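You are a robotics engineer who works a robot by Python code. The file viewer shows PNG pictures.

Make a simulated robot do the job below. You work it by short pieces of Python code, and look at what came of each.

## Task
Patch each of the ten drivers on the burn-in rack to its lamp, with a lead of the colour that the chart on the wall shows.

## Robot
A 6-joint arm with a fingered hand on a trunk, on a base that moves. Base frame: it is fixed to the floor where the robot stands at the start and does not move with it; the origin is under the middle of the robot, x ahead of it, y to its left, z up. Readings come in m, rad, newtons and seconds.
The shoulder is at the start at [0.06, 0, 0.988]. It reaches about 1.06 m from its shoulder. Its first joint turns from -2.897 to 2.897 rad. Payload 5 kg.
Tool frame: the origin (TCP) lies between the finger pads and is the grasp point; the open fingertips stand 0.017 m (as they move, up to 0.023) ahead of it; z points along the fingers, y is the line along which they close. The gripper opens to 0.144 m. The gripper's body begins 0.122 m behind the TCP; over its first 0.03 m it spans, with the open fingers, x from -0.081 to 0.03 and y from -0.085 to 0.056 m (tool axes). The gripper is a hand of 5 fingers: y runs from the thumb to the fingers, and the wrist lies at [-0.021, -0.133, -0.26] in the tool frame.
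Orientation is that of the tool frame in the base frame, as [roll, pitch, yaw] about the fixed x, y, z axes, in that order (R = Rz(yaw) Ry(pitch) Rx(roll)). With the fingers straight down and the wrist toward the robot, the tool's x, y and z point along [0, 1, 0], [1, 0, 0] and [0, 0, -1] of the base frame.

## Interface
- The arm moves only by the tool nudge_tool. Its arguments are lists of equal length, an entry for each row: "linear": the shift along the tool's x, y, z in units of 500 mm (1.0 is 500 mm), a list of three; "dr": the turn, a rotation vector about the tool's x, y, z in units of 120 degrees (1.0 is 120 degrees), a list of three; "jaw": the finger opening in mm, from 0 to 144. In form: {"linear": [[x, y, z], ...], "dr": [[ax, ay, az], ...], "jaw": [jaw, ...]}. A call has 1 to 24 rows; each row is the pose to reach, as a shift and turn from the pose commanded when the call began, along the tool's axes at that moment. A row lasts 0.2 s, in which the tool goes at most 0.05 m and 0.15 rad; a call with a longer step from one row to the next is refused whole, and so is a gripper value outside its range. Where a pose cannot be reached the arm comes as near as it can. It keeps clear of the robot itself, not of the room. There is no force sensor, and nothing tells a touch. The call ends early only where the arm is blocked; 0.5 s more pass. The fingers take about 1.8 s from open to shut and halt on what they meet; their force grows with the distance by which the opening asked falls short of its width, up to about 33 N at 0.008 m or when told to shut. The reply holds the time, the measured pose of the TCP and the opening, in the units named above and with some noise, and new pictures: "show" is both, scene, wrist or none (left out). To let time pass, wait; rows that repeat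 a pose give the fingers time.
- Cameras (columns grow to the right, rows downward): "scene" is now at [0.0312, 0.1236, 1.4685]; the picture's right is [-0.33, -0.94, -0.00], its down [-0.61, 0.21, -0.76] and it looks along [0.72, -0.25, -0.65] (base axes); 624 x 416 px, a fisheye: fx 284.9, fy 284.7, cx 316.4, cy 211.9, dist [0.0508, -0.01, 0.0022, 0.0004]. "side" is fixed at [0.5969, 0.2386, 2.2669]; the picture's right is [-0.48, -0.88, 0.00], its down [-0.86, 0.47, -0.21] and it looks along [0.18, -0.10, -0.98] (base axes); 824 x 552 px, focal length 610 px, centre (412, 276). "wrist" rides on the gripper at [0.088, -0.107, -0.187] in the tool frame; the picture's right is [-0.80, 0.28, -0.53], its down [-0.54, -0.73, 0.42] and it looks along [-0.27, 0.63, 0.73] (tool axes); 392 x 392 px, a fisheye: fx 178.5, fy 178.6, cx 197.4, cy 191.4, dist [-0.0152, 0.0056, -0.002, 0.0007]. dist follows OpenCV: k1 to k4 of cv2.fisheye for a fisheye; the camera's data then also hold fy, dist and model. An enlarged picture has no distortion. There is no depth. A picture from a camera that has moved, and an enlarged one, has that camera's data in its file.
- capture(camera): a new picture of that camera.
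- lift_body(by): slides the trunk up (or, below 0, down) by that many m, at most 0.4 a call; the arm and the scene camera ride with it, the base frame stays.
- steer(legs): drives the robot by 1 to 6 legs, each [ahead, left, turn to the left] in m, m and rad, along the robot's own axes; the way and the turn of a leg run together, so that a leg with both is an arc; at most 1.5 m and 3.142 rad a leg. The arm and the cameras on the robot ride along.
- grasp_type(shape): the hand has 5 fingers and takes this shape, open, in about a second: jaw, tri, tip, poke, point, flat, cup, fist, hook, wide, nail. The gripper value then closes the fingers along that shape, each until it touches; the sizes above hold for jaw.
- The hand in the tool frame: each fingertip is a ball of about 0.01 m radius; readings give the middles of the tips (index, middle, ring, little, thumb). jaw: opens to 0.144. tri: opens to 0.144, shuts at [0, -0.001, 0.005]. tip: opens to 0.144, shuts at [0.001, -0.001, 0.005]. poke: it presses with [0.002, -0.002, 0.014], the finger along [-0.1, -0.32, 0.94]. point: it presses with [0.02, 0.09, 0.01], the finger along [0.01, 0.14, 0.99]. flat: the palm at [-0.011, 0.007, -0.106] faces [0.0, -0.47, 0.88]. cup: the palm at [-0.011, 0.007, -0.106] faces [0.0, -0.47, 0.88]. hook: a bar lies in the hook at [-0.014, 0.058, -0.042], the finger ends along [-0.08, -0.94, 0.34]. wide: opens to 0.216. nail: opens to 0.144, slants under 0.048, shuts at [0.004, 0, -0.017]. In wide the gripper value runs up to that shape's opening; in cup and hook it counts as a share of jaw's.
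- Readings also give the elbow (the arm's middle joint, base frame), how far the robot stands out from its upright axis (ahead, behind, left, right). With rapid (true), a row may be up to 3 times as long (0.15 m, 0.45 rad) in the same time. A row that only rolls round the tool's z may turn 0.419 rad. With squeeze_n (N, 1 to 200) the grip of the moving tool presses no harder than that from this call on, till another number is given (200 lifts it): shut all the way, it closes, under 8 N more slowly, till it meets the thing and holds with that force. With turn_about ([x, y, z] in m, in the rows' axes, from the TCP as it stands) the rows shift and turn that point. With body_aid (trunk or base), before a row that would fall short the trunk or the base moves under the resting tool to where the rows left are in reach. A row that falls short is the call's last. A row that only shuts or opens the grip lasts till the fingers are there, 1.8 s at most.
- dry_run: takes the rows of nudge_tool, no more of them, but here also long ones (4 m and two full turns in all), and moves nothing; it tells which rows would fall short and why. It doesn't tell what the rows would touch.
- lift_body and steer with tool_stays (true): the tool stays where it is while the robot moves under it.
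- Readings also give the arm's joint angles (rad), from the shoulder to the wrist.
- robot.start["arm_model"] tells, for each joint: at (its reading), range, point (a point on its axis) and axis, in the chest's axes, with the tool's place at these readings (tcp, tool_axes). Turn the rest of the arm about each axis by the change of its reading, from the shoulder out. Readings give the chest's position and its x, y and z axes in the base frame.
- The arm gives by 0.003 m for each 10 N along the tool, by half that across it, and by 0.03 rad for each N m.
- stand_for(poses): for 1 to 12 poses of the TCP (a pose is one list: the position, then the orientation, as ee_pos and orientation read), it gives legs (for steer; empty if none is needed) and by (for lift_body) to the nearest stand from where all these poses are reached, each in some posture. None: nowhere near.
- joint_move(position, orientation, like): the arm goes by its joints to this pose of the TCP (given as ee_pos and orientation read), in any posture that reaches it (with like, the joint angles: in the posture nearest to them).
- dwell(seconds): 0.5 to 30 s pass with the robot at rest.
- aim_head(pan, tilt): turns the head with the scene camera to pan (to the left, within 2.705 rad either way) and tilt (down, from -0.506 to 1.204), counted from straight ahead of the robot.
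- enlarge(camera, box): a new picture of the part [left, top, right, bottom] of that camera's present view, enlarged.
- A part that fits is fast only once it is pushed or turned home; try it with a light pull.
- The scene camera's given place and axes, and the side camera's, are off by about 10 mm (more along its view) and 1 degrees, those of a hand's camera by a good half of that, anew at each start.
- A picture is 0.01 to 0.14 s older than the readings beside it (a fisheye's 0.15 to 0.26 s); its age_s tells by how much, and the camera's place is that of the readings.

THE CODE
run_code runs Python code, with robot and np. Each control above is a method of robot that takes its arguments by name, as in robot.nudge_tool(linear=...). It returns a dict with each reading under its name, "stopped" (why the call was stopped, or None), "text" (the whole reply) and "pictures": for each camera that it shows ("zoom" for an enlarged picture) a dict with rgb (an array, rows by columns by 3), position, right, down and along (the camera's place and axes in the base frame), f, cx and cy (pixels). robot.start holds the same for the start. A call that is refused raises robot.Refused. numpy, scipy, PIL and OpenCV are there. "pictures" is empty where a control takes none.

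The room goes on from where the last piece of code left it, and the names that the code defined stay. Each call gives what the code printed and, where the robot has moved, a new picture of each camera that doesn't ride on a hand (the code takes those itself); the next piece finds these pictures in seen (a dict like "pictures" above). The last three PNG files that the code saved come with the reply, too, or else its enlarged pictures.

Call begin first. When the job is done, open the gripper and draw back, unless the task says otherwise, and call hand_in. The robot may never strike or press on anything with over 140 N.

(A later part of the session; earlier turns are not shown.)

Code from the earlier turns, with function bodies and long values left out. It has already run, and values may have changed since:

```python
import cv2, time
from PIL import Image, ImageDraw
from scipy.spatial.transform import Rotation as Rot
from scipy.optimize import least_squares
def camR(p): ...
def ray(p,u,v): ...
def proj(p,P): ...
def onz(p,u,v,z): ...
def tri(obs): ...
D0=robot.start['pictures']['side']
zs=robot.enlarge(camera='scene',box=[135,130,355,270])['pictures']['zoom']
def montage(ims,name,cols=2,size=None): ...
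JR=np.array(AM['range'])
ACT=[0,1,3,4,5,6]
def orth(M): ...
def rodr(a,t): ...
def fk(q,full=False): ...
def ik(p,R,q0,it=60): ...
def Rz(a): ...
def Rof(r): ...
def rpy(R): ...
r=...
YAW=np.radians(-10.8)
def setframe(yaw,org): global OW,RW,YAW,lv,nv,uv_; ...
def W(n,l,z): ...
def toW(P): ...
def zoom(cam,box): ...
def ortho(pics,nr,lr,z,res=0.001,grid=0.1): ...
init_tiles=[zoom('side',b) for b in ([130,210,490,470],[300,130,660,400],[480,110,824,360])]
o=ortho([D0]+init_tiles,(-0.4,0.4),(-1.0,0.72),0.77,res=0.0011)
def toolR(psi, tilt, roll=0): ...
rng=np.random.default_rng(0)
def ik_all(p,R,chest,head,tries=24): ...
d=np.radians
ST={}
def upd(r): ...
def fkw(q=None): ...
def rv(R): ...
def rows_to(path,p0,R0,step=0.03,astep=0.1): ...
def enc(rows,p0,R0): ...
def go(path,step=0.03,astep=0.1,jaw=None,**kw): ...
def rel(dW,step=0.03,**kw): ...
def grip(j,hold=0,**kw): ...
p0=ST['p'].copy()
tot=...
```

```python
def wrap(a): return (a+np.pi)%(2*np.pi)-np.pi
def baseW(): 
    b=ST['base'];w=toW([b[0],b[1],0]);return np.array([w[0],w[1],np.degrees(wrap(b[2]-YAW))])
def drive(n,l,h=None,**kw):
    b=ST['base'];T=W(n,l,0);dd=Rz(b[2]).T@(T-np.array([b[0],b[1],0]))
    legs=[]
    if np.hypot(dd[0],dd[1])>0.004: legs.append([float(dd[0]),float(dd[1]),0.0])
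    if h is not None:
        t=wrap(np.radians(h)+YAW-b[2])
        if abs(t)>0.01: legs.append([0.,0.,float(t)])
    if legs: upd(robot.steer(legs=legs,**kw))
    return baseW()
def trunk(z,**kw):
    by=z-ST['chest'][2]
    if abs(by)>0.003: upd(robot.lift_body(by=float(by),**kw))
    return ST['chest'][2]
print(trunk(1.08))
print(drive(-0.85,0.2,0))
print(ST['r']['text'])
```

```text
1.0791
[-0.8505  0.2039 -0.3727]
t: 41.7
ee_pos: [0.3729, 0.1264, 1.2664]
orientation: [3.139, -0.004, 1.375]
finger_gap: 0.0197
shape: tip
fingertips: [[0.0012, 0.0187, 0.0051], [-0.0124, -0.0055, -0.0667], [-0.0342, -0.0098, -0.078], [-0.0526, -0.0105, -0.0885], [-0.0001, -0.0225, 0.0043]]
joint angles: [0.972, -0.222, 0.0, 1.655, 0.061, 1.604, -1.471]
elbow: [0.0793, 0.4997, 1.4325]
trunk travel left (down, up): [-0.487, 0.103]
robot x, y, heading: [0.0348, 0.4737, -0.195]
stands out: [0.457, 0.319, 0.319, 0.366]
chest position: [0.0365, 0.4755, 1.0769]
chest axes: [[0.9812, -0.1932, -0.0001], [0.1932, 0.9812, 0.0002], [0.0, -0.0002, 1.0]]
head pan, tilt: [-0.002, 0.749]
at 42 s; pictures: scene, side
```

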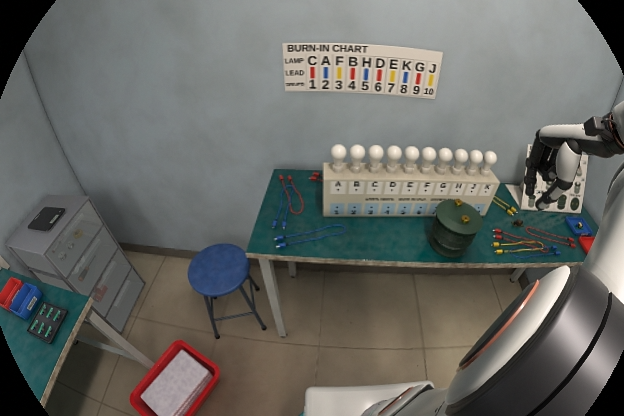

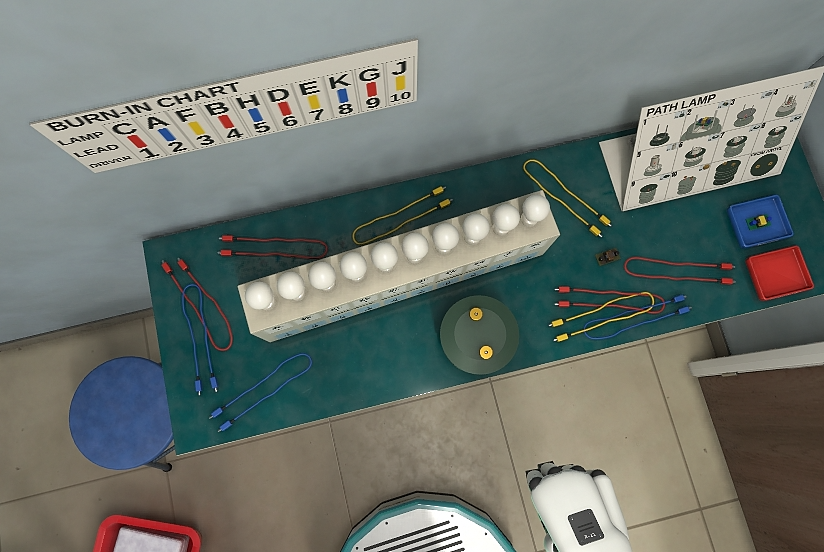

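```python
for cz in [1.0,1.12]:
  for tilt in [40,0]:
    for psi in [-60,-30,0,30,60,90,120,150,180]:
        ch=W(-0.68,0.0,cz)
        s=ik_all(W(-0.12,0,0.78),toolR(d(psi),d(tilt)),ch,YAW,14)
        s=sorted([x for x in s if x[3]>0.2],key=lambda x:x[5])
        print(cz,tilt,psi,[np.round(x[ACT],2).tolist() for x in s])
```

```text
1.0 40 -60 []
1.0 40 -30 [[-0.47, 0.5, 2.07, 2.56, -1.37, 0.74]]
1.0 40 0 [[-0.4, 0.3, 2.43, 1.87, -1.0, 0.68], [-0.4, 0.3, 2.43, -1.8, 1.0, -2.99]]
1.0 40 30 []
1.0 40 60 [[0.31, 0.24, 2.53, -0.53, -0.7, 1.43], [0.31, 0.24, 2.53, 2.25, 0.7, -2.07]]
1.0 40 90 [[0.46, 0.42, 2.22, -1.35, -0.95, 1.85], [0.46, 0.42, 2.22, 1.29, 0.95, -1.8]]
1.0 40 120 [[0.44, 0.63, 1.83, -1.71, -1.33, 2.08], [0.44, 0.63, 1.83, 0.68, 1.33, -1.81]]
1.0 40 150 [[0.34, 0.85, 1.43, -1.83, -1.77, 2.22], [0.34, 0.85, 1.43, 0.21, 1.77, -2.02]]
1.0 40 180 [[0.19, 1.04, 1.07, -1.81, -2.24, 2.32], [0.19, 1.04, 1.07, -0.27, 2.24, -2.42]]
1.0 0 -60 [[-0.14, 0.69, 1.51, -2.76, -1.89, 0.3], [-0.14, 0.69, 1.51, -0.83, 1.89, 2.23]]
1.0 0 -30 [[-0.23, 0.57, 1.7, -0.95, 1.63, 2.05]]
1.0 0 0 [[-0.27, 0.43, 1.94, 2.79, -1.29, -0.5], [-0.27, 0.43, 1.94, -1.07, 1.29, 1.92]]
1.0 0 30 [[-0.25, 0.28, 2.17, 2.4, -0.9, -0.86], [-0.25, 0.28, 2.17, -1.22, 0.9, 1.81]]
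1.0 0 60 [[-0.13, 0.17, 2.32, 1.96, -0.45, -1.21], [-0.13, 0.17, 2.32, -1.41, 0.45, 1.71]]
1.0 0 90 [[0.06, 0.14, 2.35, -1.51, -0.04, 1.49], [0.06, 0.14, 2.35, 1.54, 0.04, -1.61]]
1.0 0 120 [[0.21, 0.23, 2.24, -1.8, -0.52, 1.47], [0.21, 0.23, 2.24, 1.08, 0.52, -1.94]]
1.0 0 150 [[0.27, 0.37, 2.03, -1.95, -0.94, 1.38], [0.27, 0.37, 2.03, 0.69, 0.94, -2.26]]
1.0 0 180 [[0.25, 0.52, 1.79, -2.07, -1.33, 1.29], [0.25, 0.52, 1.79, 0.33, 1.33, -2.6]]
1.12 40 -60 []
1.12 40 -30 [[-0.47, 0.8, 1.99, 2.41, -1.23, 0.9], [-0.47, 0.8, 1.99, -1.41, 1.23, -2.92]]
1.12 40 0 [[-0.4, 0.69, 2.33, 1.63, -1.03, 1.08], [-0.4, 0.69, 2.33, -2.06, 1.03, -2.62]]
1.12 40 30 [[-0.09, 0.66, 2.51, 0.71, -1.09, 1.26]]
1.12 40 60 [[0.31, 0.67, 2.43, -0.23, -1.02, 1.25], [0.31, 0.67, 2.43, 2.36, 1.02, -2.44]]
1.12 40 90 [[0.46, 0.75, 2.14, -1.12, -0.98, 1.53], [0.46, 0.75, 2.14, 1.51, 0.98, -2.14]]
1.12 40 120 [[0.44, 0.9, 1.76, -1.66, -1.23, 1.85], [0.44, 0.9, 1.76, 0.81, 1.23, -1.96]]
1.12 40 150 [[0.34, 1.08, 1.35, -1.88, -1.63, 2.05], [0.34, 1.08, 1.35, 0.29, 1.63, -2.06]]
1.12 40 180 [[0.19, 1.27, 0.97, -1.92, -2.07, 2.17], [0.19, 1.27, 0.97, -0.18, 2.07, -2.38]]
1.12 0 -60 [[-0.14, 0.89, 1.49, -0.72, 1.64, 2.38]]
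1.12 0 -30 [[-0.23, 0.79, 1.69, -0.89, 1.4, 2.24]]
1.12 0 0 [[-0.27, 0.68, 1.92, 2.62, -1.08, -0.38], [-0.27, 0.68, 1.92, -1.1, 1.08, 2.18]]
1.12 0 30 [[-0.25, 0.57, 2.15, 2.07, -0.76, -0.52], [-0.25, 0.57, 2.15, -1.47, 0.76, 2.23]]
1.12 0 60 [[-0.13, 0.49, 2.3, 1.23, -0.49, -0.4], [-0.13, 0.49, 2.3, -2.16, 0.49, 2.49]]
1.12 0 90 [[0.06, 0.48, 2.33, -0.02, -0.37, 0.15]]
1.12 0 120 [[0.21, 0.53, 2.22, -1.18, -0.5, 0.78], [0.21, 0.53, 2.22, 1.71, 0.5, -2.62]]
1.12 0 150 [[0.27, 0.63, 2.02, -1.76, -0.8, 1.02], [0.27, 0.63, 2.02, 0.96, 0.8, -2.54]]
1.12 0 180 [[0.25, 0.75, 1.78, -2.05, -1.14, 1.05], [0.25, 0.75, 1.78, 0.48, 1.14, -2.71]]
at 42 s; pictures: none, as the robot has not moved
```

```python
trunk(1.12)
tp=W(-0.33,0.1,1.2);tR=toolR(0,d(40))
s=[x for x in ik_all(tp,tR,ST['chest'],ST['base'][2]) if x[5]<0];print(s)
r=upd(robot.joint_move(position=tp.tolist(),orientation=rpy(tR),like=s[0].tolist()))
print(r['text']);print(toW(ST['p']),toW(fkw()[0]))
```

```text
[array([-0.1138, -0.4864,  0.    ,  2.3134,  2.503 , -1.1057, -0.4882])]
t: 49.6
ee_pos: [0.5271, 0.2746, 1.1987]
orientation: [3.135, -0.7, -0.186]
finger_gap: 0.0197
shape: tip
fingertips: [[0.0012, 0.0187, 0.0051], [-0.0124, -0.0055, -0.0667], [-0.0342, -0.0098, -0.078], [-0.0526, -0.0105, -0.0885], [-0.0001, -0.0225, 0.0043]]
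joint angles: [-0.113, -0.48, 0.0, 2.313, 2.494, -1.107, -0.48]
elbow: [-0.0338, 0.4724, 1.453]
trunk travel left (down, up): [-0.53, 0.06]
robot x, y, heading: [0.0348, 0.4737, -0.195]
stands out: [0.539, 0.319, 0.319, 0.319]
chest position: [0.0373, 0.4734, 1.1205]
chest axes: [[0.9814, -0.1922, 0.0], [0.1922, 0.9814, -0.0003], [0.0001, 0.0003, 1.0]]
head pan, tilt: [-0.002, 0.749]
[-0.3296  0.1006  1.1987] [-0.3289  0.0995  1.1991]
at 50 s; pictures: scene, side
```

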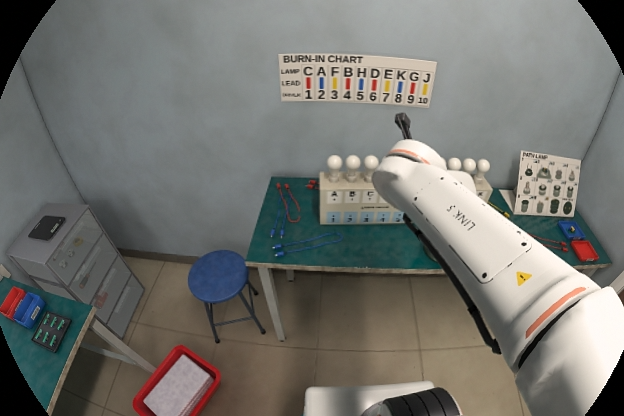

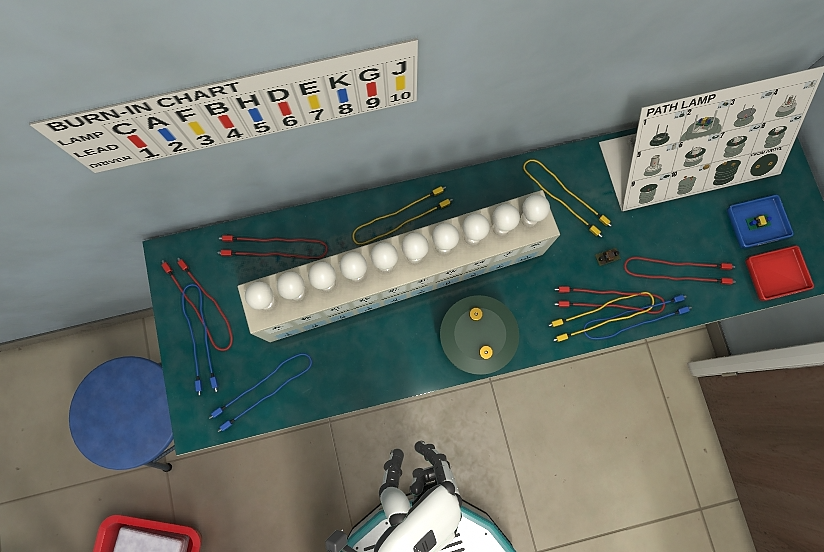

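```python
HS_nail=np.array([[0.004,0.017,-0.015,.010],[0.006,0.042,-0.035,.012],[0.01,0.055,-0.065,.013],[0.015,0.045,-0.10,.017],
 [0.003,-0.017,-0.018,.010],[0.008,-0.045,-0.035,.013],[0.012,-0.058,-0.07,.017],[0.01,-0.05,-0.11,.025],[0.0,-0.055,-0.145,.03],
 [-0.013,-0.006,-0.066,.011],[-0.013,0.025,-0.055,.012],[-0.013,0.045,-0.08,.014],[-0.036,-0.01,-0.08,.011],[-0.04,0.02,-0.06,.012],[-0.04,0.04,-0.085,.014],[-0.052,-0.012,-0.088,.011],[-0.064,0.015,-0.07,.012],[-0.066,0.03,-0.095,.015],
 [0.005,0.02,-0.135,.028],[-0.025,0.02,-0.135,.03],[-0.055,0.01,-0.135,.028],[0,-0.03,-0.17,.034],[-0.045,-0.03,-0.17,.037],[-0.02,-0.075,-0.2,.045],[-0.021,-0.11,-0.235,.045],
 [0.093,-0.118,-0.2,.028],[0.05,-0.12,-0.22,.015]])
HS=HS_nail.copy()
ENV=dict(table=('tab',),rack=('box',[0,-0.36,0.7],[0.12,0.365,0.962]),bulbs=('box',[0.028,-0.325,0.9],[0.095,0.335,1.08]),wall=('wall',),
  board=('box',[0.03,-1.0,0.7],[0.3,-0.575,1.07]),lamp=('cyl',-0.15,-0.11,0.088,0.955),pcb=('box',[-0.072,-0.535,0.7],[-0.038,-0.475,0.80]),trays=('box',[-0.29,-0.99,0.7],[-0.02,-0.825,0.80]),door=('door',))
ZT=0.77
def sd(e,P):
    if e[0]=='box':
        lo,hi=np.array(e[1]),np.array(e[2]);q=np.maximum(lo-P,P-hi);return np.linalg.norm(np.maximum(q,0),axis=1)+np.minimum(q.max(1),0)
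    if e[0]=='tab':
        q=np.stack([-0.238+0.067*P[:,1]-P[:,0],P[:,1]-0.64,P[:,2]-ZT],1);return np.linalg.norm(np.maximum(q,0),axis=1)+np.minimum(q.max(1),0)
    if e[0]=='wall': return 0.30+0.067*P[:,1]-P[:,0]
    if e[0]=='door': return P[:,1]+1.0
    if e[0]=='cyl':
        q=np.stack([np.hypot(P[:,0]-e[1],P[:,1]-e[2])-e[3],P[:,2]-e[4]],1);return np.linalg.norm(np.maximum(q,0),axis=1)+np.minimum(q.max(1),0)
def spheres(q,chest,CR,hs=None):
    hs=HS if hs is None else hs
    p,R,pts,_=fk(q,True);C=[p+hs[:,:3]@R.T];rr=[hs[:,3]];nm=['h%d'%i for i in range(len(hs))]
    for a,b,r_,n_ in[(1,2,.075,'upper'),(2,3,.07,'elbow'),(3,4,.052,'fore'),(4,5,.052,'wrist')]:
        k=np.linspace(0,1,6)[:,None];C.append(pts[a]*(1-k)+pts[b]*k);rr.append(np.full(6,r_));nm+=[n_]*6
    return toW(chest+np.concatenate(C)@CR.T),np.concatenate(rr),nm
def clear(q,chest,CR,hs=None):
    C,rr,nm=spheres(q,chest,CR,hs);out={}
    for k,e in ENV.items():
        s=sd(e,C)-rr;i=s.argmin();out[k]=(round(float(s[i]),3),nm[i])
    return out
def check(path,q=None,chest=None,CR=None,start=None,verbose=True,hs=None):
    if isinstance(path,tuple): path=[path]
    q=ST['q'].copy() if q is None else q.copy();chest=ST['chest'] if chest is None else chest;CR=ST['CR'] if CR is None else CR
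    if start is None: p,R=fk(q);start=(chest+CR@p,CR@R)
    worst={};ok=True;qs=[q]
    for p,R in rows_to(path,*start,0.03,0.1):
        q,k=ik(CR.T@(p-chest),CR.T@R,q);ok&=k;qs.append(q)
        for n,v in clear(q,chest,CR,hs).items():
            if n not in worst or v[0]<worst[n][0]: worst[n]=v
    qs=np.array(qs);jump=np.abs(np.diff(qs,axis=0)).max();mar=np.minimum(qs-JR[:,0],JR[:,1]-qs)[:,ACT].min(0)
    res=dict(ok=ok,jump=round(float(jump),2),margin=float(mar.min()),j6=float(qs[:,5].max()),q=q,worst=worst)
    if verbose: print('ik',ok,'jump',res['jump'],'lim',mar.round(2),'j6',round(res['j6'],2),{k:v for k,v in worst.items() if v[0]<0.04})
    return res
def sgo(path,minc=0.008,ignore=(),**kw):
    c=check(path,verbose=False)
    bad={k:v for k,v in c['worst'].items() if v[0]<minc and k not in ignore}
    if not c['ok'] or c['jump']>0.6 or bad:
        check(path);raise RuntimeError('unsafe path %s'%bad)
    if not go(path,**kw): raise RuntimeError('move fell short')
def PW(n,l,z,psi=0,tilt=40,roll=0): return (W(n,l,z),toolR(d(psi),d(tilt),d(roll)))
def cap(cam):
    r=robot.capture(camera=cam);return r['pictures'][cam]
sgo([PW(-0.3,0.1,1.05)])
print(drive(-0.72,0.15,0))
sgo([PW(-0.2,0.15,0.9,-15,40)])
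w=cap('wrist');Image.fromarray(w['rgb']).resize((784,784),Image.LANCZOS).save('w.png')
print({k:v for k,v in w.items() if k!='rgb'},ST['p']+ST['R']@[0.088,-0.107,-0.187])
```

```text
[-0.722   0.1521 -0.3154]
{'position': array([0.6628, 0.4197, 1.1004]), 'right': array([-0.982 ,  0.1572, -0.1053]), 'down': array([ 0.1867,  0.7165, -0.6722]), 'along': array([-0.0303, -0.6797, -0.7328]), 'f': 178.5, 'cx': 197.4, 'cy': 191.4, 'fy': 178.6, 'dist': array([-0.0152,  0.0056, -0.002 ,  0.0007]), 'model': 'fisheye', 'age_s': 0.182} [0.6628 0.4193 1.1008]
at 55 s; pictures: scene, side, w.png
```

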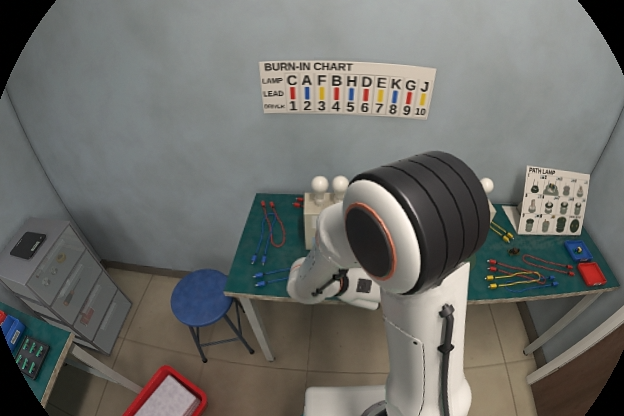

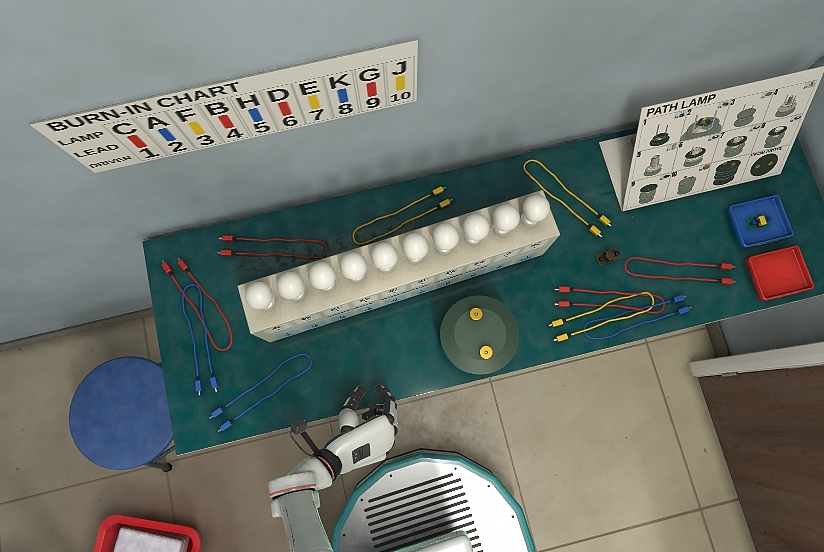

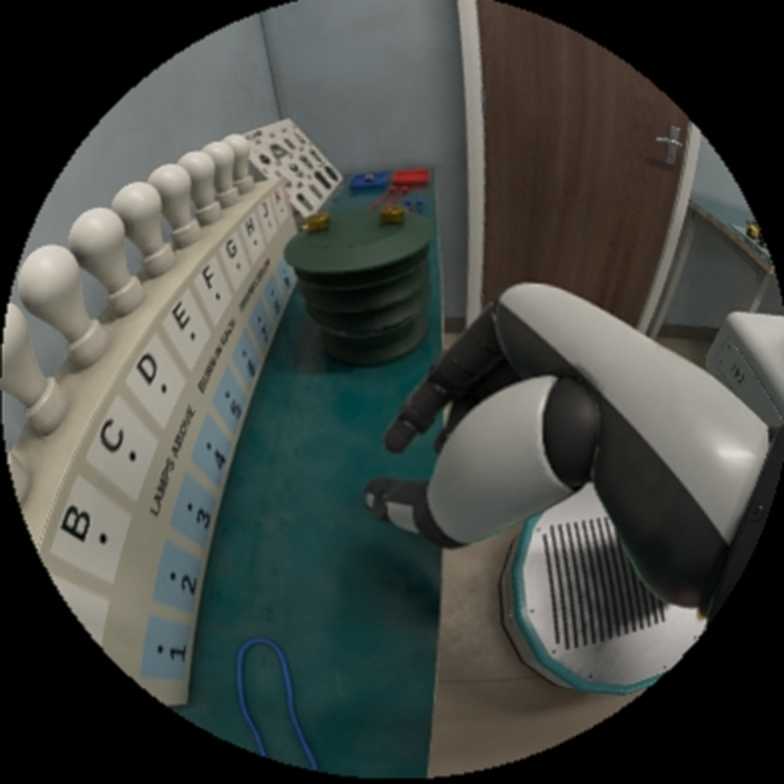

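```python
up_px=[(99.5,321),(153,315.5),(206.5,311),(260,306),(311,301.5),(362.5,297),(413,292.5),(462.5,288),(511,283.5),(559,279.5)]
def onplane(p,u,v,P0,nn):
    o,dd=ray(p,u,v);return o+dd*((P0-o)@nn)/(dd@nn)
for uv in up_px+[(126,370),(177,365.5),(226,360.5),(275,355.5),(324,350.5),(513,332),(558.5,327.5)]: print(toW(onplane(zs,*uv,OW,nv)))
def zat(cam,P,half,base=None):
    b=cap(cam) if base is None else base
    u,v=proj(b,P);h,w=b['rgb'].shape[:2]
    hx=half*(w/h if cam=='side' else 1)
    u=np.clip(u,hx,w-hx);v=np.clip(v,half,h-half)
    return zoom(cam,[round(u-hx),round(v-half),round(u+hx),round(v+half)])
a=zat('wrist',W(0,0.165,0.91),33,w);b=zat('wrist',W(0,0.165,0.82),33,w)
montage([a['rgb'],b['rgb']],'a.png',size=600)
print({k:v for k,v in a.items() if k!='rgb'})
```

```text
[-0.      0.2962  0.9057]
[0.     0.2301 0.9071]
[0.     0.1635 0.9069]
[-0.      0.0956  0.9076]
[-0.      0.0299  0.9077]
[ 0.     -0.0374  0.9079]
[-0.     -0.1045  0.9081]
[ 0.     -0.1713  0.9086]
[-0.     -0.2377  0.9091]
[ 0.     -0.3044  0.9089]
[0.     0.2935 0.8203]
[0.     0.227  0.8198]
[0.     0.1617 0.8205]
[0.     0.0956 0.8213]
[0.     0.0285 0.822 ]
[ 0.     -0.2395  0.8235]
[ 0.     -0.3063  0.824 ]
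{'position': array([0.6628, 0.4197, 1.1004]), 'right': array([-0.982 ,  0.1572, -0.1053]), 'down': array([ 0.1867,  0.7165, -0.6722]), 'along': array([-0.0303, -0.6797, -0.7328]), 'f': 496.6, 'cx': 672.3, 'cy': 34.2, 'age_s': 0.182}
at 55 s; pictures: a.png
```

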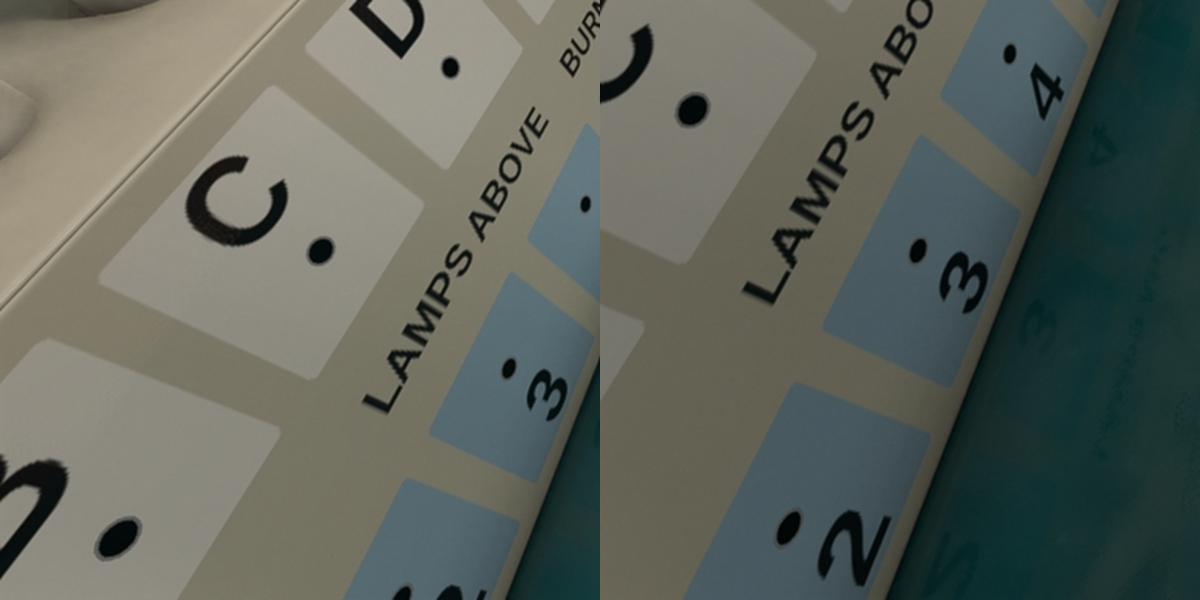

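```python
RK=dict(l0=0.2965,pitch=0.0667,zu=0.9075,zl=0.821)
UP='ABCDEFGHJK'
def sockW(name):
    name=str(name)
    if name in UP: return np.array([0,RK['l0']-RK['pitch']*UP.index(name),RK['zu']])
    return np.array([0,RK['l0']-RK['pitch']*(int(name)-1),RK['zl']])
ALLS=list(UP)+[str(i) for i in range(1,11)]
def patch(p,C,ex,ey,half,res):
    k=int(round(half/res));g=np.arange(-k,k+1)*res
    X,Y=np.meshgrid(g,g);P=C+X[...,None]*ex+Y[...,None]*ey
    uv=proj(p,P).astype(np.float32)
    return cv2.remap(p['rgb'],uv[...,0]-0.5,uv[...,1]-0.5,cv2.INTER_LINEAR,borderValue=(255,0,255)),P
def findhole(p,name,half=0.02):
    C=W(*sockW(name));res=0.0002
    if (C-p['position'])@p['along']<0.01: return None
    im,P=patch(p,C,-lv,-uv_,half,res);g=im.astype(float).mean(2)
    out=(im[...,0]==255)&(im[...,1]==0)
    if out.mean()>0.6: return None
    bg=np.percentile(g[~out],70);lo=np.percentile(g[~out],1)
    if bg-lo<25: return None
    m=((g<(bg+lo)/2)&~out).astype(np.uint8)
    n,lab,st,cen=cv2.connectedComponentsWithStats(m);best=None
    for i in range(1,n):
        x,y,w,h,a=st[i];dia=2*np.sqrt(a/np.pi)*res
        if not(0.0045<dia<0.0095) or x==0 or y==0 or x+w>=g.shape[1] or y+h>=g.shape[0]: continue
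        if max(w,h)/min(w,h)>1.3 or a/(np.pi/4*w*h)<0.88: continue
        if out[max(y-4,0):y+h+4,max(x-4,0):x+w+4].any(): continue
        k=g.shape[0]//2;Q=C+(cen[i][0]-k)*res*(-lv)+(cen[i][1]-k)*res*(-uv_)
        dist=np.linalg.norm(Q-C)
        if best is None or dist<best[0]: best=(dist,Q,dia)
    return best
def camdir(p,Q):
    v=(Q-p['position'])@camR(p);return v/np.linalg.norm(v)
OBS=[]
def collect(cam,targets,half,tag):
    upd(robot.dwell(seconds=0.5));b=cap(cam);got=[]
    for t in targets:
        C=W(*t);c=(C-b['position'])@camR(b)
        if c[2]/np.linalg.norm(c)<np.cos(d(58)): continue
        try: z=zat(cam,C,half,b)
        except robot.Refused as e: print(e);continue
        for s in ALLS:
            h=findhole(z,s)
            if h and h[0]<0.016:
                OBS.append(dict(cam=cam,tag=tag,s=s,pos=np.array(z['position']),R=camR(z),dir=camdir(z,h[1]),dia=h[2]));got.append((s,(toW(h[1])-sockW(s))[1:].round(4).tolist()))
    print(tag,got)
TG=[(0,l,z) for l in (0.263,0.13,0.0,-0.13) for z in (0.9,0.825)]
poses=[(-0.2,0.15,0.9,-15,40),(-0.1,0.2,0.85,0,40),(-0.15,0.12,0.92,20,65),(-0.15,0.2,0.92,60,55),(-0.12,0.22,0.9,90,40),(-0.12,0.28,0.88,120,35),(-0.14,0.2,0.85,100,5),(-0.17,0.16,0.86,45,10)]
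for k,pp in enumerate(poses):
    try: sgo([PW(*pp)],minc=0.02)
    except RuntimeError as e: print(k,e);continue
    collect('wrist',TG,33,k)
Image.fromarray(cap('wrist')['rgb']).save('w.png')
```

```text
0 []
1 [('B', [0.0032, 0.0155]), ('1', [0.0096, 0.0068]), ('2', [0.0033, 0.0091]), ('4', [-0.004, 0.0138]), ('3', [-0.0011, 0.0115]), ('4', [-0.0042, 0.0138]), ('4', [-0.004, 0.0138])]
ik False jump 0.21 lim [2.4  1.49 0.   0.94 1.42 1.29] j6 -1.02 {}
2 unsafe path {}
ik False jump 0.23 lim [2.4  1.49 0.   0.94 1.81 1.38] j6 -0.89 {}
3 unsafe path {}
4 []
5 []
6 [('1', [0.0085, 0.0119]), ('2', [0.0037, 0.013])]
7 [('1', [0.0127, 0.0089]), ('2', [0.0074, 0.0101]), ('1', [0.0127, 0.0089]), ('2', [0.0073, 0.0101]), ('3', [0.0032, 0.0114]), ('4', [0.0, 0.0125]), ('5', [-0.0021, 0.0137]), ('3', [0.0032, 0.0114]), ('4', [0.0, 0.0126]), ('5', [-0.002, 0.0137]), ('6', [-0.0031, 0.0149]), ('5', [-0.0022, 0.0136]), ('6', [-0.0034, 0.0147]), ('6', [-0.0032, 0.0148])]
at 71 s; pictures: scene, side, w.png
```

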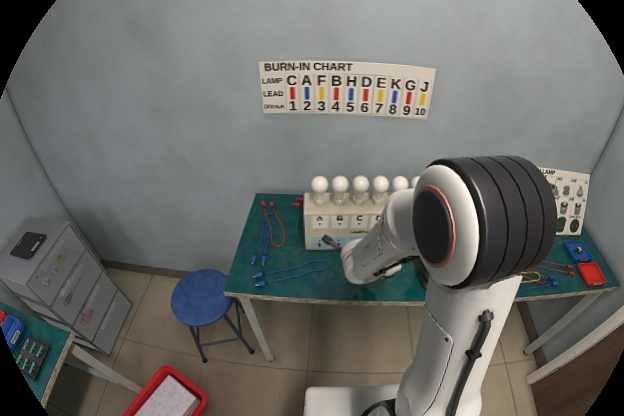

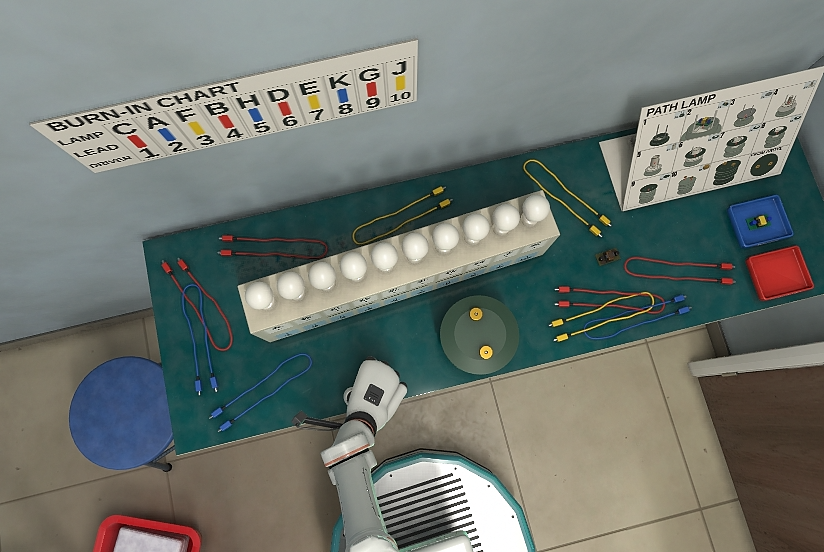

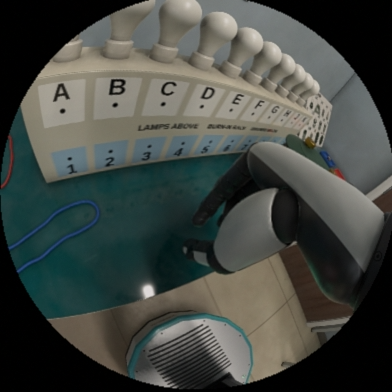

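```python
CAL=dict(wrist=np.zeros(6),scene=np.zeros(6),side=np.zeros(6))
def corr(p,cam):
    c=CAL[cam];R=camR(p);R2=R@cv2.Rodrigues(c[3:].copy())[0];q=dict(p)
    q.update(position=np.array(p['position'])+R@c[:3],right=R2[:,0],down=R2[:,1],along=R2[:,2],raw=p,cam=cam);return q
def ba(obs,verbose=True):
    cams=[c for c in CAL if any(o['cam']==c for o in obs)]
    tags=sorted(set((o['cam'],str(o['tag'])) for o in obs if o['cam']!='side'))
    x0=np.r_[0,0,RK['l0'],RK['pitch'],RK['zu'],RK['zl'],np.concatenate([CAL[c] for c in cams]),np.zeros(6*len(tags))]
    ci=np.array([cams.index(o['cam']) for o in obs]);ti=np.array([tags.index((o['cam'],str(o['tag']))) if o['cam']!='side' else -1 for o in obs])
    col=np.array([UP.index(o['s']) if o['s'] in UP else int(o['s'])-1 for o in obs]);isu=np.array([o['s'] in UP for o in obs])
    pos=np.array([o['pos'] for o in obs]);RR=np.array([o['R'] for o in obs]);dr=np.array([o['dir'] for o in obs])
    def res(x,raw=False):
        Rw=Rz(YAW+x[1]);P=OW+np.stack([np.full(len(obs),x[0]),x[2]-x[3]*col,np.where(isu,x[4],x[5])],1)@Rw.T
        cc=x[6:6+6*len(cams)].reshape(-1,6);tt=np.r_[x[6+6*len(cams):].reshape(-1,6),np.zeros((1,6))]
        c=cc[ci]+tt[ti]
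        v=np.einsum('ni,nij->nj',P-pos,RR)-c[:,:3];v=Rot.from_rotvec(c[:,3:]).inv().apply(v)
        dist=np.linalg.norm(v,axis=1,keepdims=True);e=(v/dist-dr)*dist
        if raw: return e
        return np.r_[(e/0.0002).ravel(),(cc/[.01,.01,.01,.017,.017,.017]).ravel(),(tt[:-1]/[.0006,.0006,.0006,.0015,.0015,.0015]).ravel()]
    s=least_squares(res,x0,loss='soft_l1',f_scale=2.0,x_scale=1e-3);x=s.x
    cov=np.linalg.pinv(s.jac.T@s.jac);sg=np.sqrt(np.diag(cov));e=res(x,True)
    if verbose:
        print('rack',x[:6],'+-',sg[:6]);
        for i,c in enumerate(cams): print(c,x[6+6*i:12+6*i],'+-',sg[6+6*i:12+6*i],'rms mm',1000*np.sqrt((e[ci==i]**2).sum(1).mean()),(ci==i).sum())
        print('per-view',x[6+6*len(cams):].reshape(-1,6).std(0))
    for i,c in enumerate(cams): CAL[c]=x[6+6*i:12+6*i].copy()
    newO=OW+Rz(YAW+x[1])@np.array([x[0],0,0]);setframe(YAW+x[1],newO);RK.update(l0=x[2],pitch=x[3],zu=x[4],zl=x[5])
ba(OBS)
def cap(cam): return corr(robot.capture(camera=cam)['pictures'][cam],cam)
def zoom(cam,box): return corr(robot.enlarge(camera=cam,box=[float(b) for b in box])['pictures']['zoom'],cam)
def addobs(z,tag,tol=0.012):
    got=[]
    for s in ALLS:
        h=findhole(z,s,0.016)
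        if h and h[0]<tol:
            OBS.append(dict(cam=z['cam'],tag=tag,s=s,pos=np.array(z['raw']['position']),R=camR(z['raw']),dir=camdir(z,h[1]),dia=h[2]));got.append((s,h[0]))
    return got
def collect(cam,targets,half,tag):
    upd(robot.dwell(seconds=0.5));b=cap(cam);got=[]
    for t in targets:
        C=W(*t);c=(C-b['position'])@camR(b)
        if c[2]/np.linalg.norm(c)<np.cos(d(58)): continue
        try: z=zat(cam,C,half,b)
        except robot.Refused as e: print(e);continue
        got+=addobs(z,tag)
    print(tag,sorted(set(g[0] for g in got)),np.mean([g[1] for g in got]).round(4) if got else None)
poses=[(-0.14,0.2,0.85,100,5),(-0.12,0.28,0.88,120,35),(-0.12,0.22,0.9,90,40),(-0.1,0.25,0.95,65,30),(-0.06,0.2,0.85,0,40),(-0.2,0.15,0.9,-15,40),(-0.05,0.3,0.91,0,40),(-0.12,0.38,0.85,20,30)]
for k,pp in enumerate(poses):
    try: sgo([PW(*pp)],minc=0.02)
    except RuntimeError as e: print(k,e);continue
    collect('wrist',TG,33,10+k)
ba(OBS)
```

```text
rack [-0.0147  0.014   0.2978  0.0638  0.9345  0.8531] +- [0.0044 0.0074 0.002  0.0018 0.0048 0.0067]
wrist [ 0.0005 -0.0029  0.0076  0.002   0.009   0.0052] +- [0.0016 0.0023 0.0031 0.004  0.0038 0.0079] rms mm 0.041632550761169645 23
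per-view [0.     0.     0.0003 0.0002 0.0002 0.0001]
10 ['1', '2', 'A', 'B'] 0.0008
11 [] None
12 ['1', '2', 'A', 'B', 'E', 'F'] 0.0015
13 ['1', '2', 'A', 'B', 'H', 'J', 'K'] 0.0066
14 ['1', '10', '2', '3', '4', '5', '6', '7', '8', '9', 'C', 'D', 'E', 'F', 'G', 'H', 'J', 'K'] 0.0048
15 ['1', '2', '3', '4', '5', '6', '7', '8', '9', 'A', 'B', 'C', 'D', 'E', 'F', 'G', 'H', 'J', 'K'] 0.0031
16 ['1', '2', '3', 'A', 'B', 'C', 'D'] 0.0105
17 ['1', '10', '2', '3', '4', '5', '6', '7', '8', '9', 'A', 'B', 'C', 'D', 'E', 'F', 'G', 'H', 'J', 'K'] 0.0027
rack [ 0.0047 -0.0002  0.3009  0.0658  0.933   0.8493] +- [0.0008 0.0024 0.0005 0.0002 0.0013 0.0013]
wrist [-0.0006 -0.0022  0.0048  0.0042  0.0087  0.0067] +- [0.0005 0.0007 0.0012 0.0007 0.0017 0.0019] rms mm 0.0916405661844496 230
per-view [0.0004 0.0004 0.0005 0.0011 0.0007 0.0003]
at 91 s; pictures: scene, side, 208_zoom.png, 209_zoom.png, 210_zoom.png
```

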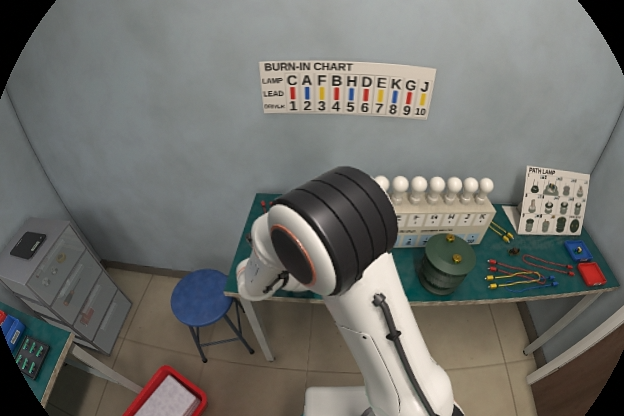

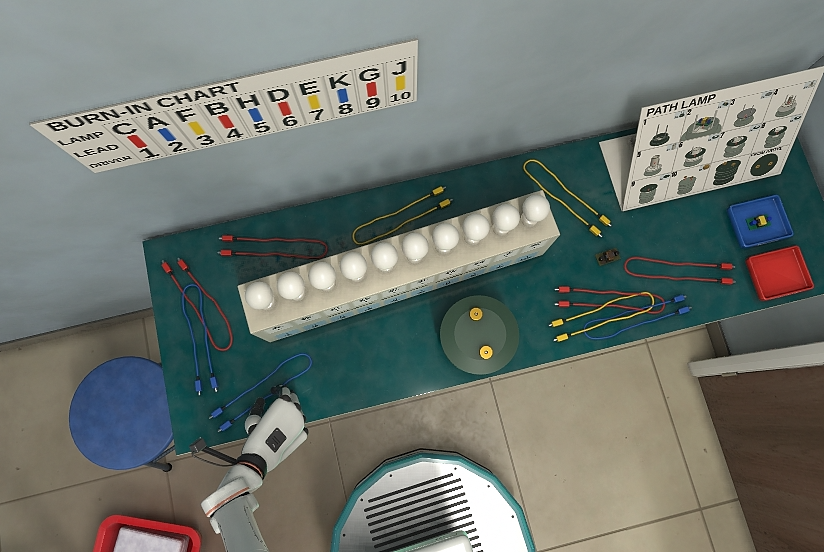

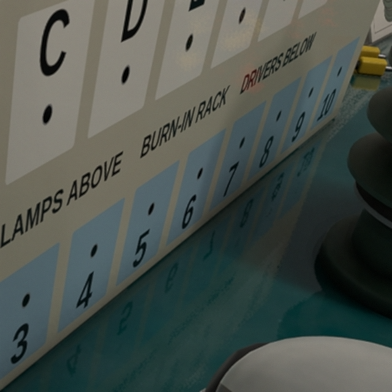

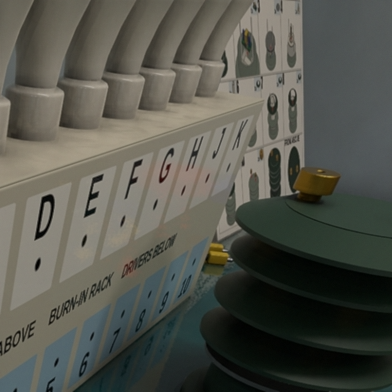

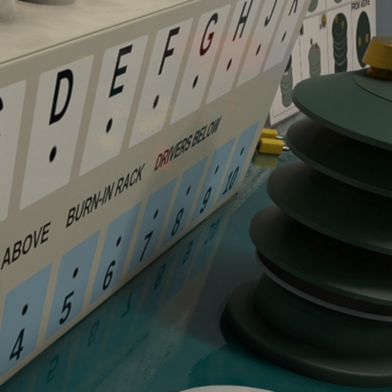

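```python
ZT=0.80
ENV.update(rack=('box',[0,-0.36,0.7],[0.12,0.365,0.99]),bulbs=('box',[0.028,-0.325,0.9],[0.095,0.335,1.11]),lamp=('cyl',-0.15,-0.11,0.088,0.985),pcb=('box',[-0.072,-0.535,0.7],[-0.038,-0.475,0.83]),trays=('box',[-0.29,-0.99,0.7],[-0.02,-0.825,0.83]),board=('box',[0.03,-1.0,0.7],[0.3,-0.575,1.10]))
def manual(p,cam,tag,names,px):
    for s,(u,v) in zip(names,px):
        o,dd=ray(p,u,v);OBS.append(dict(cam=cam,tag=tag,s=s,pos=np.array(p['position']),R=camR(p),dir=dd@camR(p),dia=0,man=True))
manual(zs,'scene','m0',list(UP)+['1','2','3','4','5','9','10'],up_px+[(126,370),(177,365.5),(226,360.5),(275,355.5),(324,350.5),(513,332),(558.5,327.5)])
ba(OBS)
OBS=[o for o in OBS if not o.get('man')]
print(addobs(corr(zs,'scene'),'s0'))
sgo([PW(-0.2,0.45,0.95,20,30),PW(-0.25,0.62,1.0,20,30)])
TS=[(0,l,0.89) for l in (0.23,0.07,-0.09,-0.23)]
for k,(pan,tilt) in enumerate([(0,0.75),(-0.6,0.9),(0.3,0.45)]):
    upd(robot.aim_head(pan=pan,tilt=tilt));collect('scene',TS,40,'s%d'%(k+1))
ba(OBS)
upd(robot.aim_head(pan=-0.1,tilt=0.8))
a=zoom('side',[255,270,392,362]);b=zoom('side',[430,210,567,302])
montage([a['rgb'],b['rgb']],'a.png',cols=1)
```

```text
rack [-0.0004 -0.0009  0.3007  0.0657  0.9331  0.8494] +- [0.0008 0.0023 0.0005 0.0002 0.0012 0.0013]
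wrist [-0.0006 -0.0022  0.005   0.004   0.0093  0.0073] +- [0.0004 0.0007 0.0012 0.0007 0.0016 0.0019] rms mm 0.09200782268869098 230
scene [ 0.0124 -0.0088 -0.0022  0.0054 -0.0255 -0.0036] +- [0.0026 0.0026 0.0026 0.0028 0.0029 0.0021] rms mm 0.7455187546256092 17
per-view [0.0004 0.0003 0.0005 0.001  0.0006 0.0003]
[('A', np.float64(0.0004300939969196791)), ('B', np.float64(0.0003917733071075294)), ('C', np.float64(0.0007556061502980641)), ('D', np.float64(0.001039794123244361)), ('E', np.float64(0.0012345862941160744)), ('F', np.float64(0.0013151709279604646)), ('G', np.float64(0.0012278577358316538)), ('H', np.float64(0.0011470850101887049)), ('J', np.float64(0.0008310596698130498)), ('K', np.float64(0.0004808618650662018)), ('1', np.float64(0.0015865914606051372)), ('2', np.float64(0.0011515837148829966)), ('3', np.float64(0.0009366544876872998)), ('4', np.float64(0.000893661193340017)), ('5', np.float64(0.000941165146527451)), ('9', np.float64(0.0006268138409677976)), ('10', np.float64(0.00041348773207478776))]
s1 ['1', '10', '2', '3', '4', '5', '6', '7', 'A', 'B', 'C', 'D', 'E', 'F', 'G', 'H', 'J', 'K'] 0.0059
s2 ['1', '10', '2', '3', '4', '5', '6', 'A', 'B', 'C', 'D', 'E', 'F', 'G', 'H', 'J', 'K'] 0.0017
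s3 ['1', '2', '3', '4', 'A', 'B', 'C', 'D'] 0.01
rack [ 0.0001 -0.0015  0.301   0.0659  0.9335  0.8495] +- [0.0006 0.0014 0.0004 0.0001 0.0012 0.0012]
wrist [-0.0009 -0.0024  0.0041  0.0042  0.0103  0.0086] +- [0.0004 0.0007 0.001  0.0007 0.0011 0.0012] rms mm 0.09211731668424966 230
scene [ 0.0016 -0.0005 -0.0093  0.0137 -0.0128 -0.0005] +- [0.0009 0.0011 0.0015 0.0011 0.0013 0.0012] rms mm 0.06007529444729279 90
per-view [0.0004 0.0003 0.0004 0.0009 0.0006 0.0003]
at 102 s; pictures: scene, side, a.png
```

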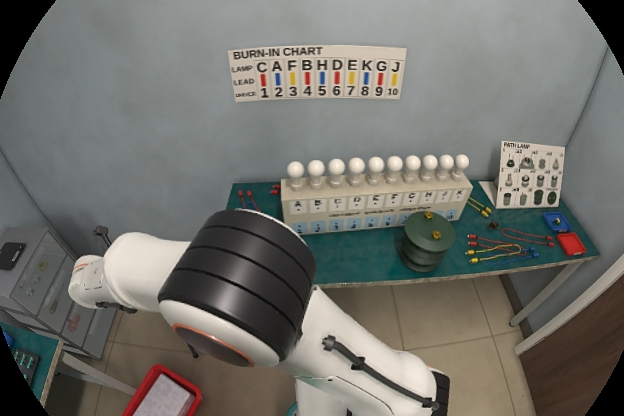

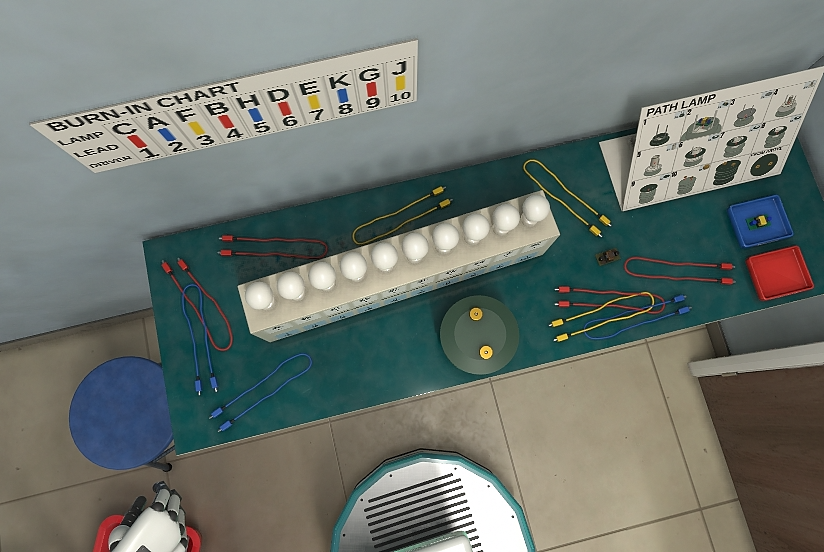

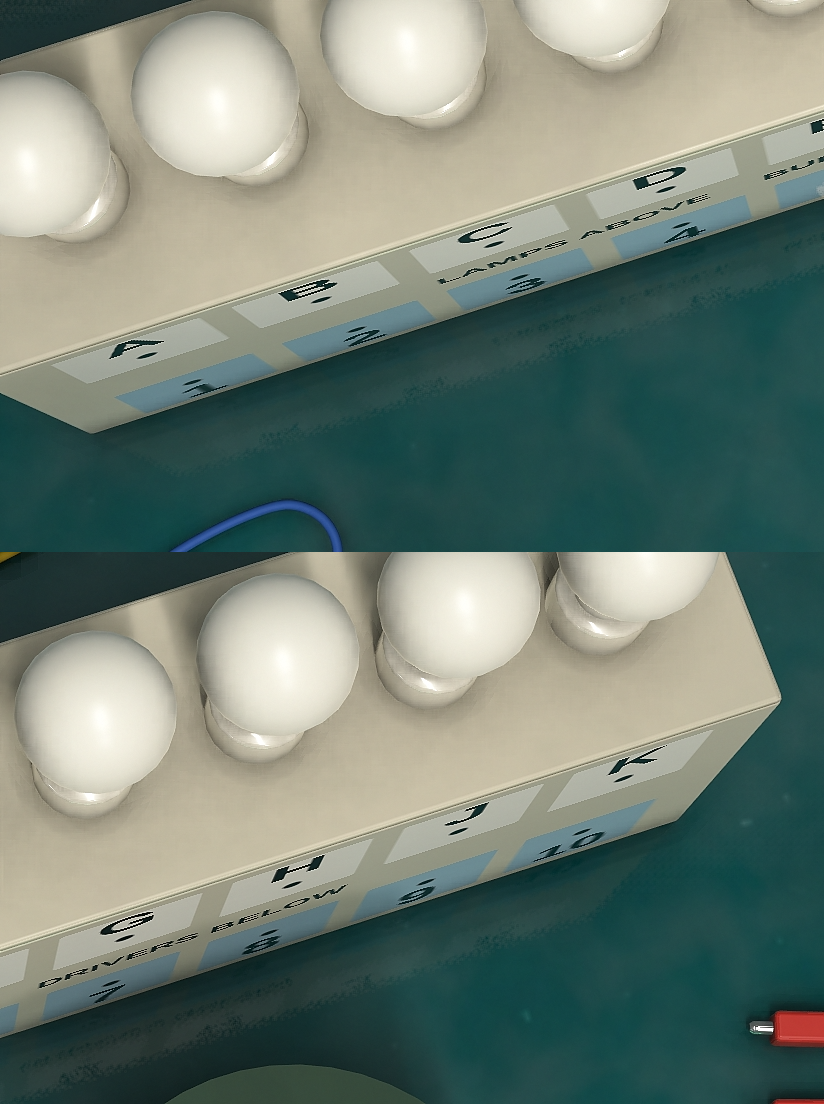

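```python
def refine_dark(p,u,v,r=(14,8)):
    g=p['rgb'].astype(float).mean(2);x0,y0=int(u-r[0]),int(v-r[1]);s=g[y0:y0+2*r[1]+1,x0:x0+2*r[0]+1]
    th=(np.percentile(s,75)+s.min())/2;m=(s<th).astype(np.uint8);n,lab,st,cen=cv2.connectedComponentsWithStats(m)
    i=1+np.argmin(np.linalg.norm(cen[1:]-np.array(r),axis=1));c=cen[i]+[x0+0.5,y0+0.5]
    return c if np.linalg.norm(c-[u,v])<2.5 else np.array([u+.5,v+.5])
pa=[(148,355),(321,299),(494,244),(667,189),(192,382),(356,330),(519,278),(683,226)]
pb=[(124,938),(291,885),(458,831),(623,778),(109,983),(267,932),(425,881),(582,831)]
manual(a['raw'],'side','d',['A','B','C','D','1','2','3','4'],[refine_dark(a,*x) for x in pa])
manual(b['raw'],'side','d',['G','H','J','K','7','8','9','10'],[refine_dark(b,x[0],x[1]-552) for x in pb])
ba(OBS)
a=corr(a['raw'],'side');b=corr(b['raw'],'side')
print('rack bottom',toW(onplane(a,92,433,OW,nv)),toW(onplane(b,677,822-552,OW,nv)),'top',toW(onplane(b,780,700-552,OW,nv)))
sb=cap('scene');db=cap('side')
z1=zat('scene',W(-0.15,-0.35,0.8),30,sb);z2=zat('side',W(-0.15,-0.35,0.8),46,db)
z3=zat('scene',W(0.25,0.47,0.8),30,sb);z4=zat('side',W(0.25,0.47,0.8),46,db)
montage([z1['rgb'],z2['rgb'],z3['rgb'],z4['rgb']],'a.png')
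```

```text
rack [ 0.     -0.      0.301   0.066   0.9335  0.8496] +- [0.0006 0.0014 0.0004 0.0001 0.0012 0.0012]
wrist [-0.0009 -0.0024  0.004   0.0042  0.0103  0.0086] +- [0.0004 0.0007 0.001  0.0007 0.0011 0.0012] rms mm 0.09214599867015827 230
scene [ 0.0016 -0.0005 -0.0094  0.0137 -0.0128 -0.0005] +- [0.0009 0.001  0.0015 0.0011 0.0013 0.0012] rms mm 0.059960717808208136 90
side [ 0.0024  0.0017  0.0037  0.0002  0.0013 -0.0055] +- [0.0017 0.0017 0.002  0.0012 0.0012 0.0014] rms mm 0.0789065040530504 16
per-view [0.0004 0.0003 0.0004 0.0009 0.0006 0.0003]
rack bottom [0.     0.3507 0.809 ] [-0.     -0.3435  0.8028] top [-0.     -0.3414  0.9877]
at 102 s; pictures: a.png
```

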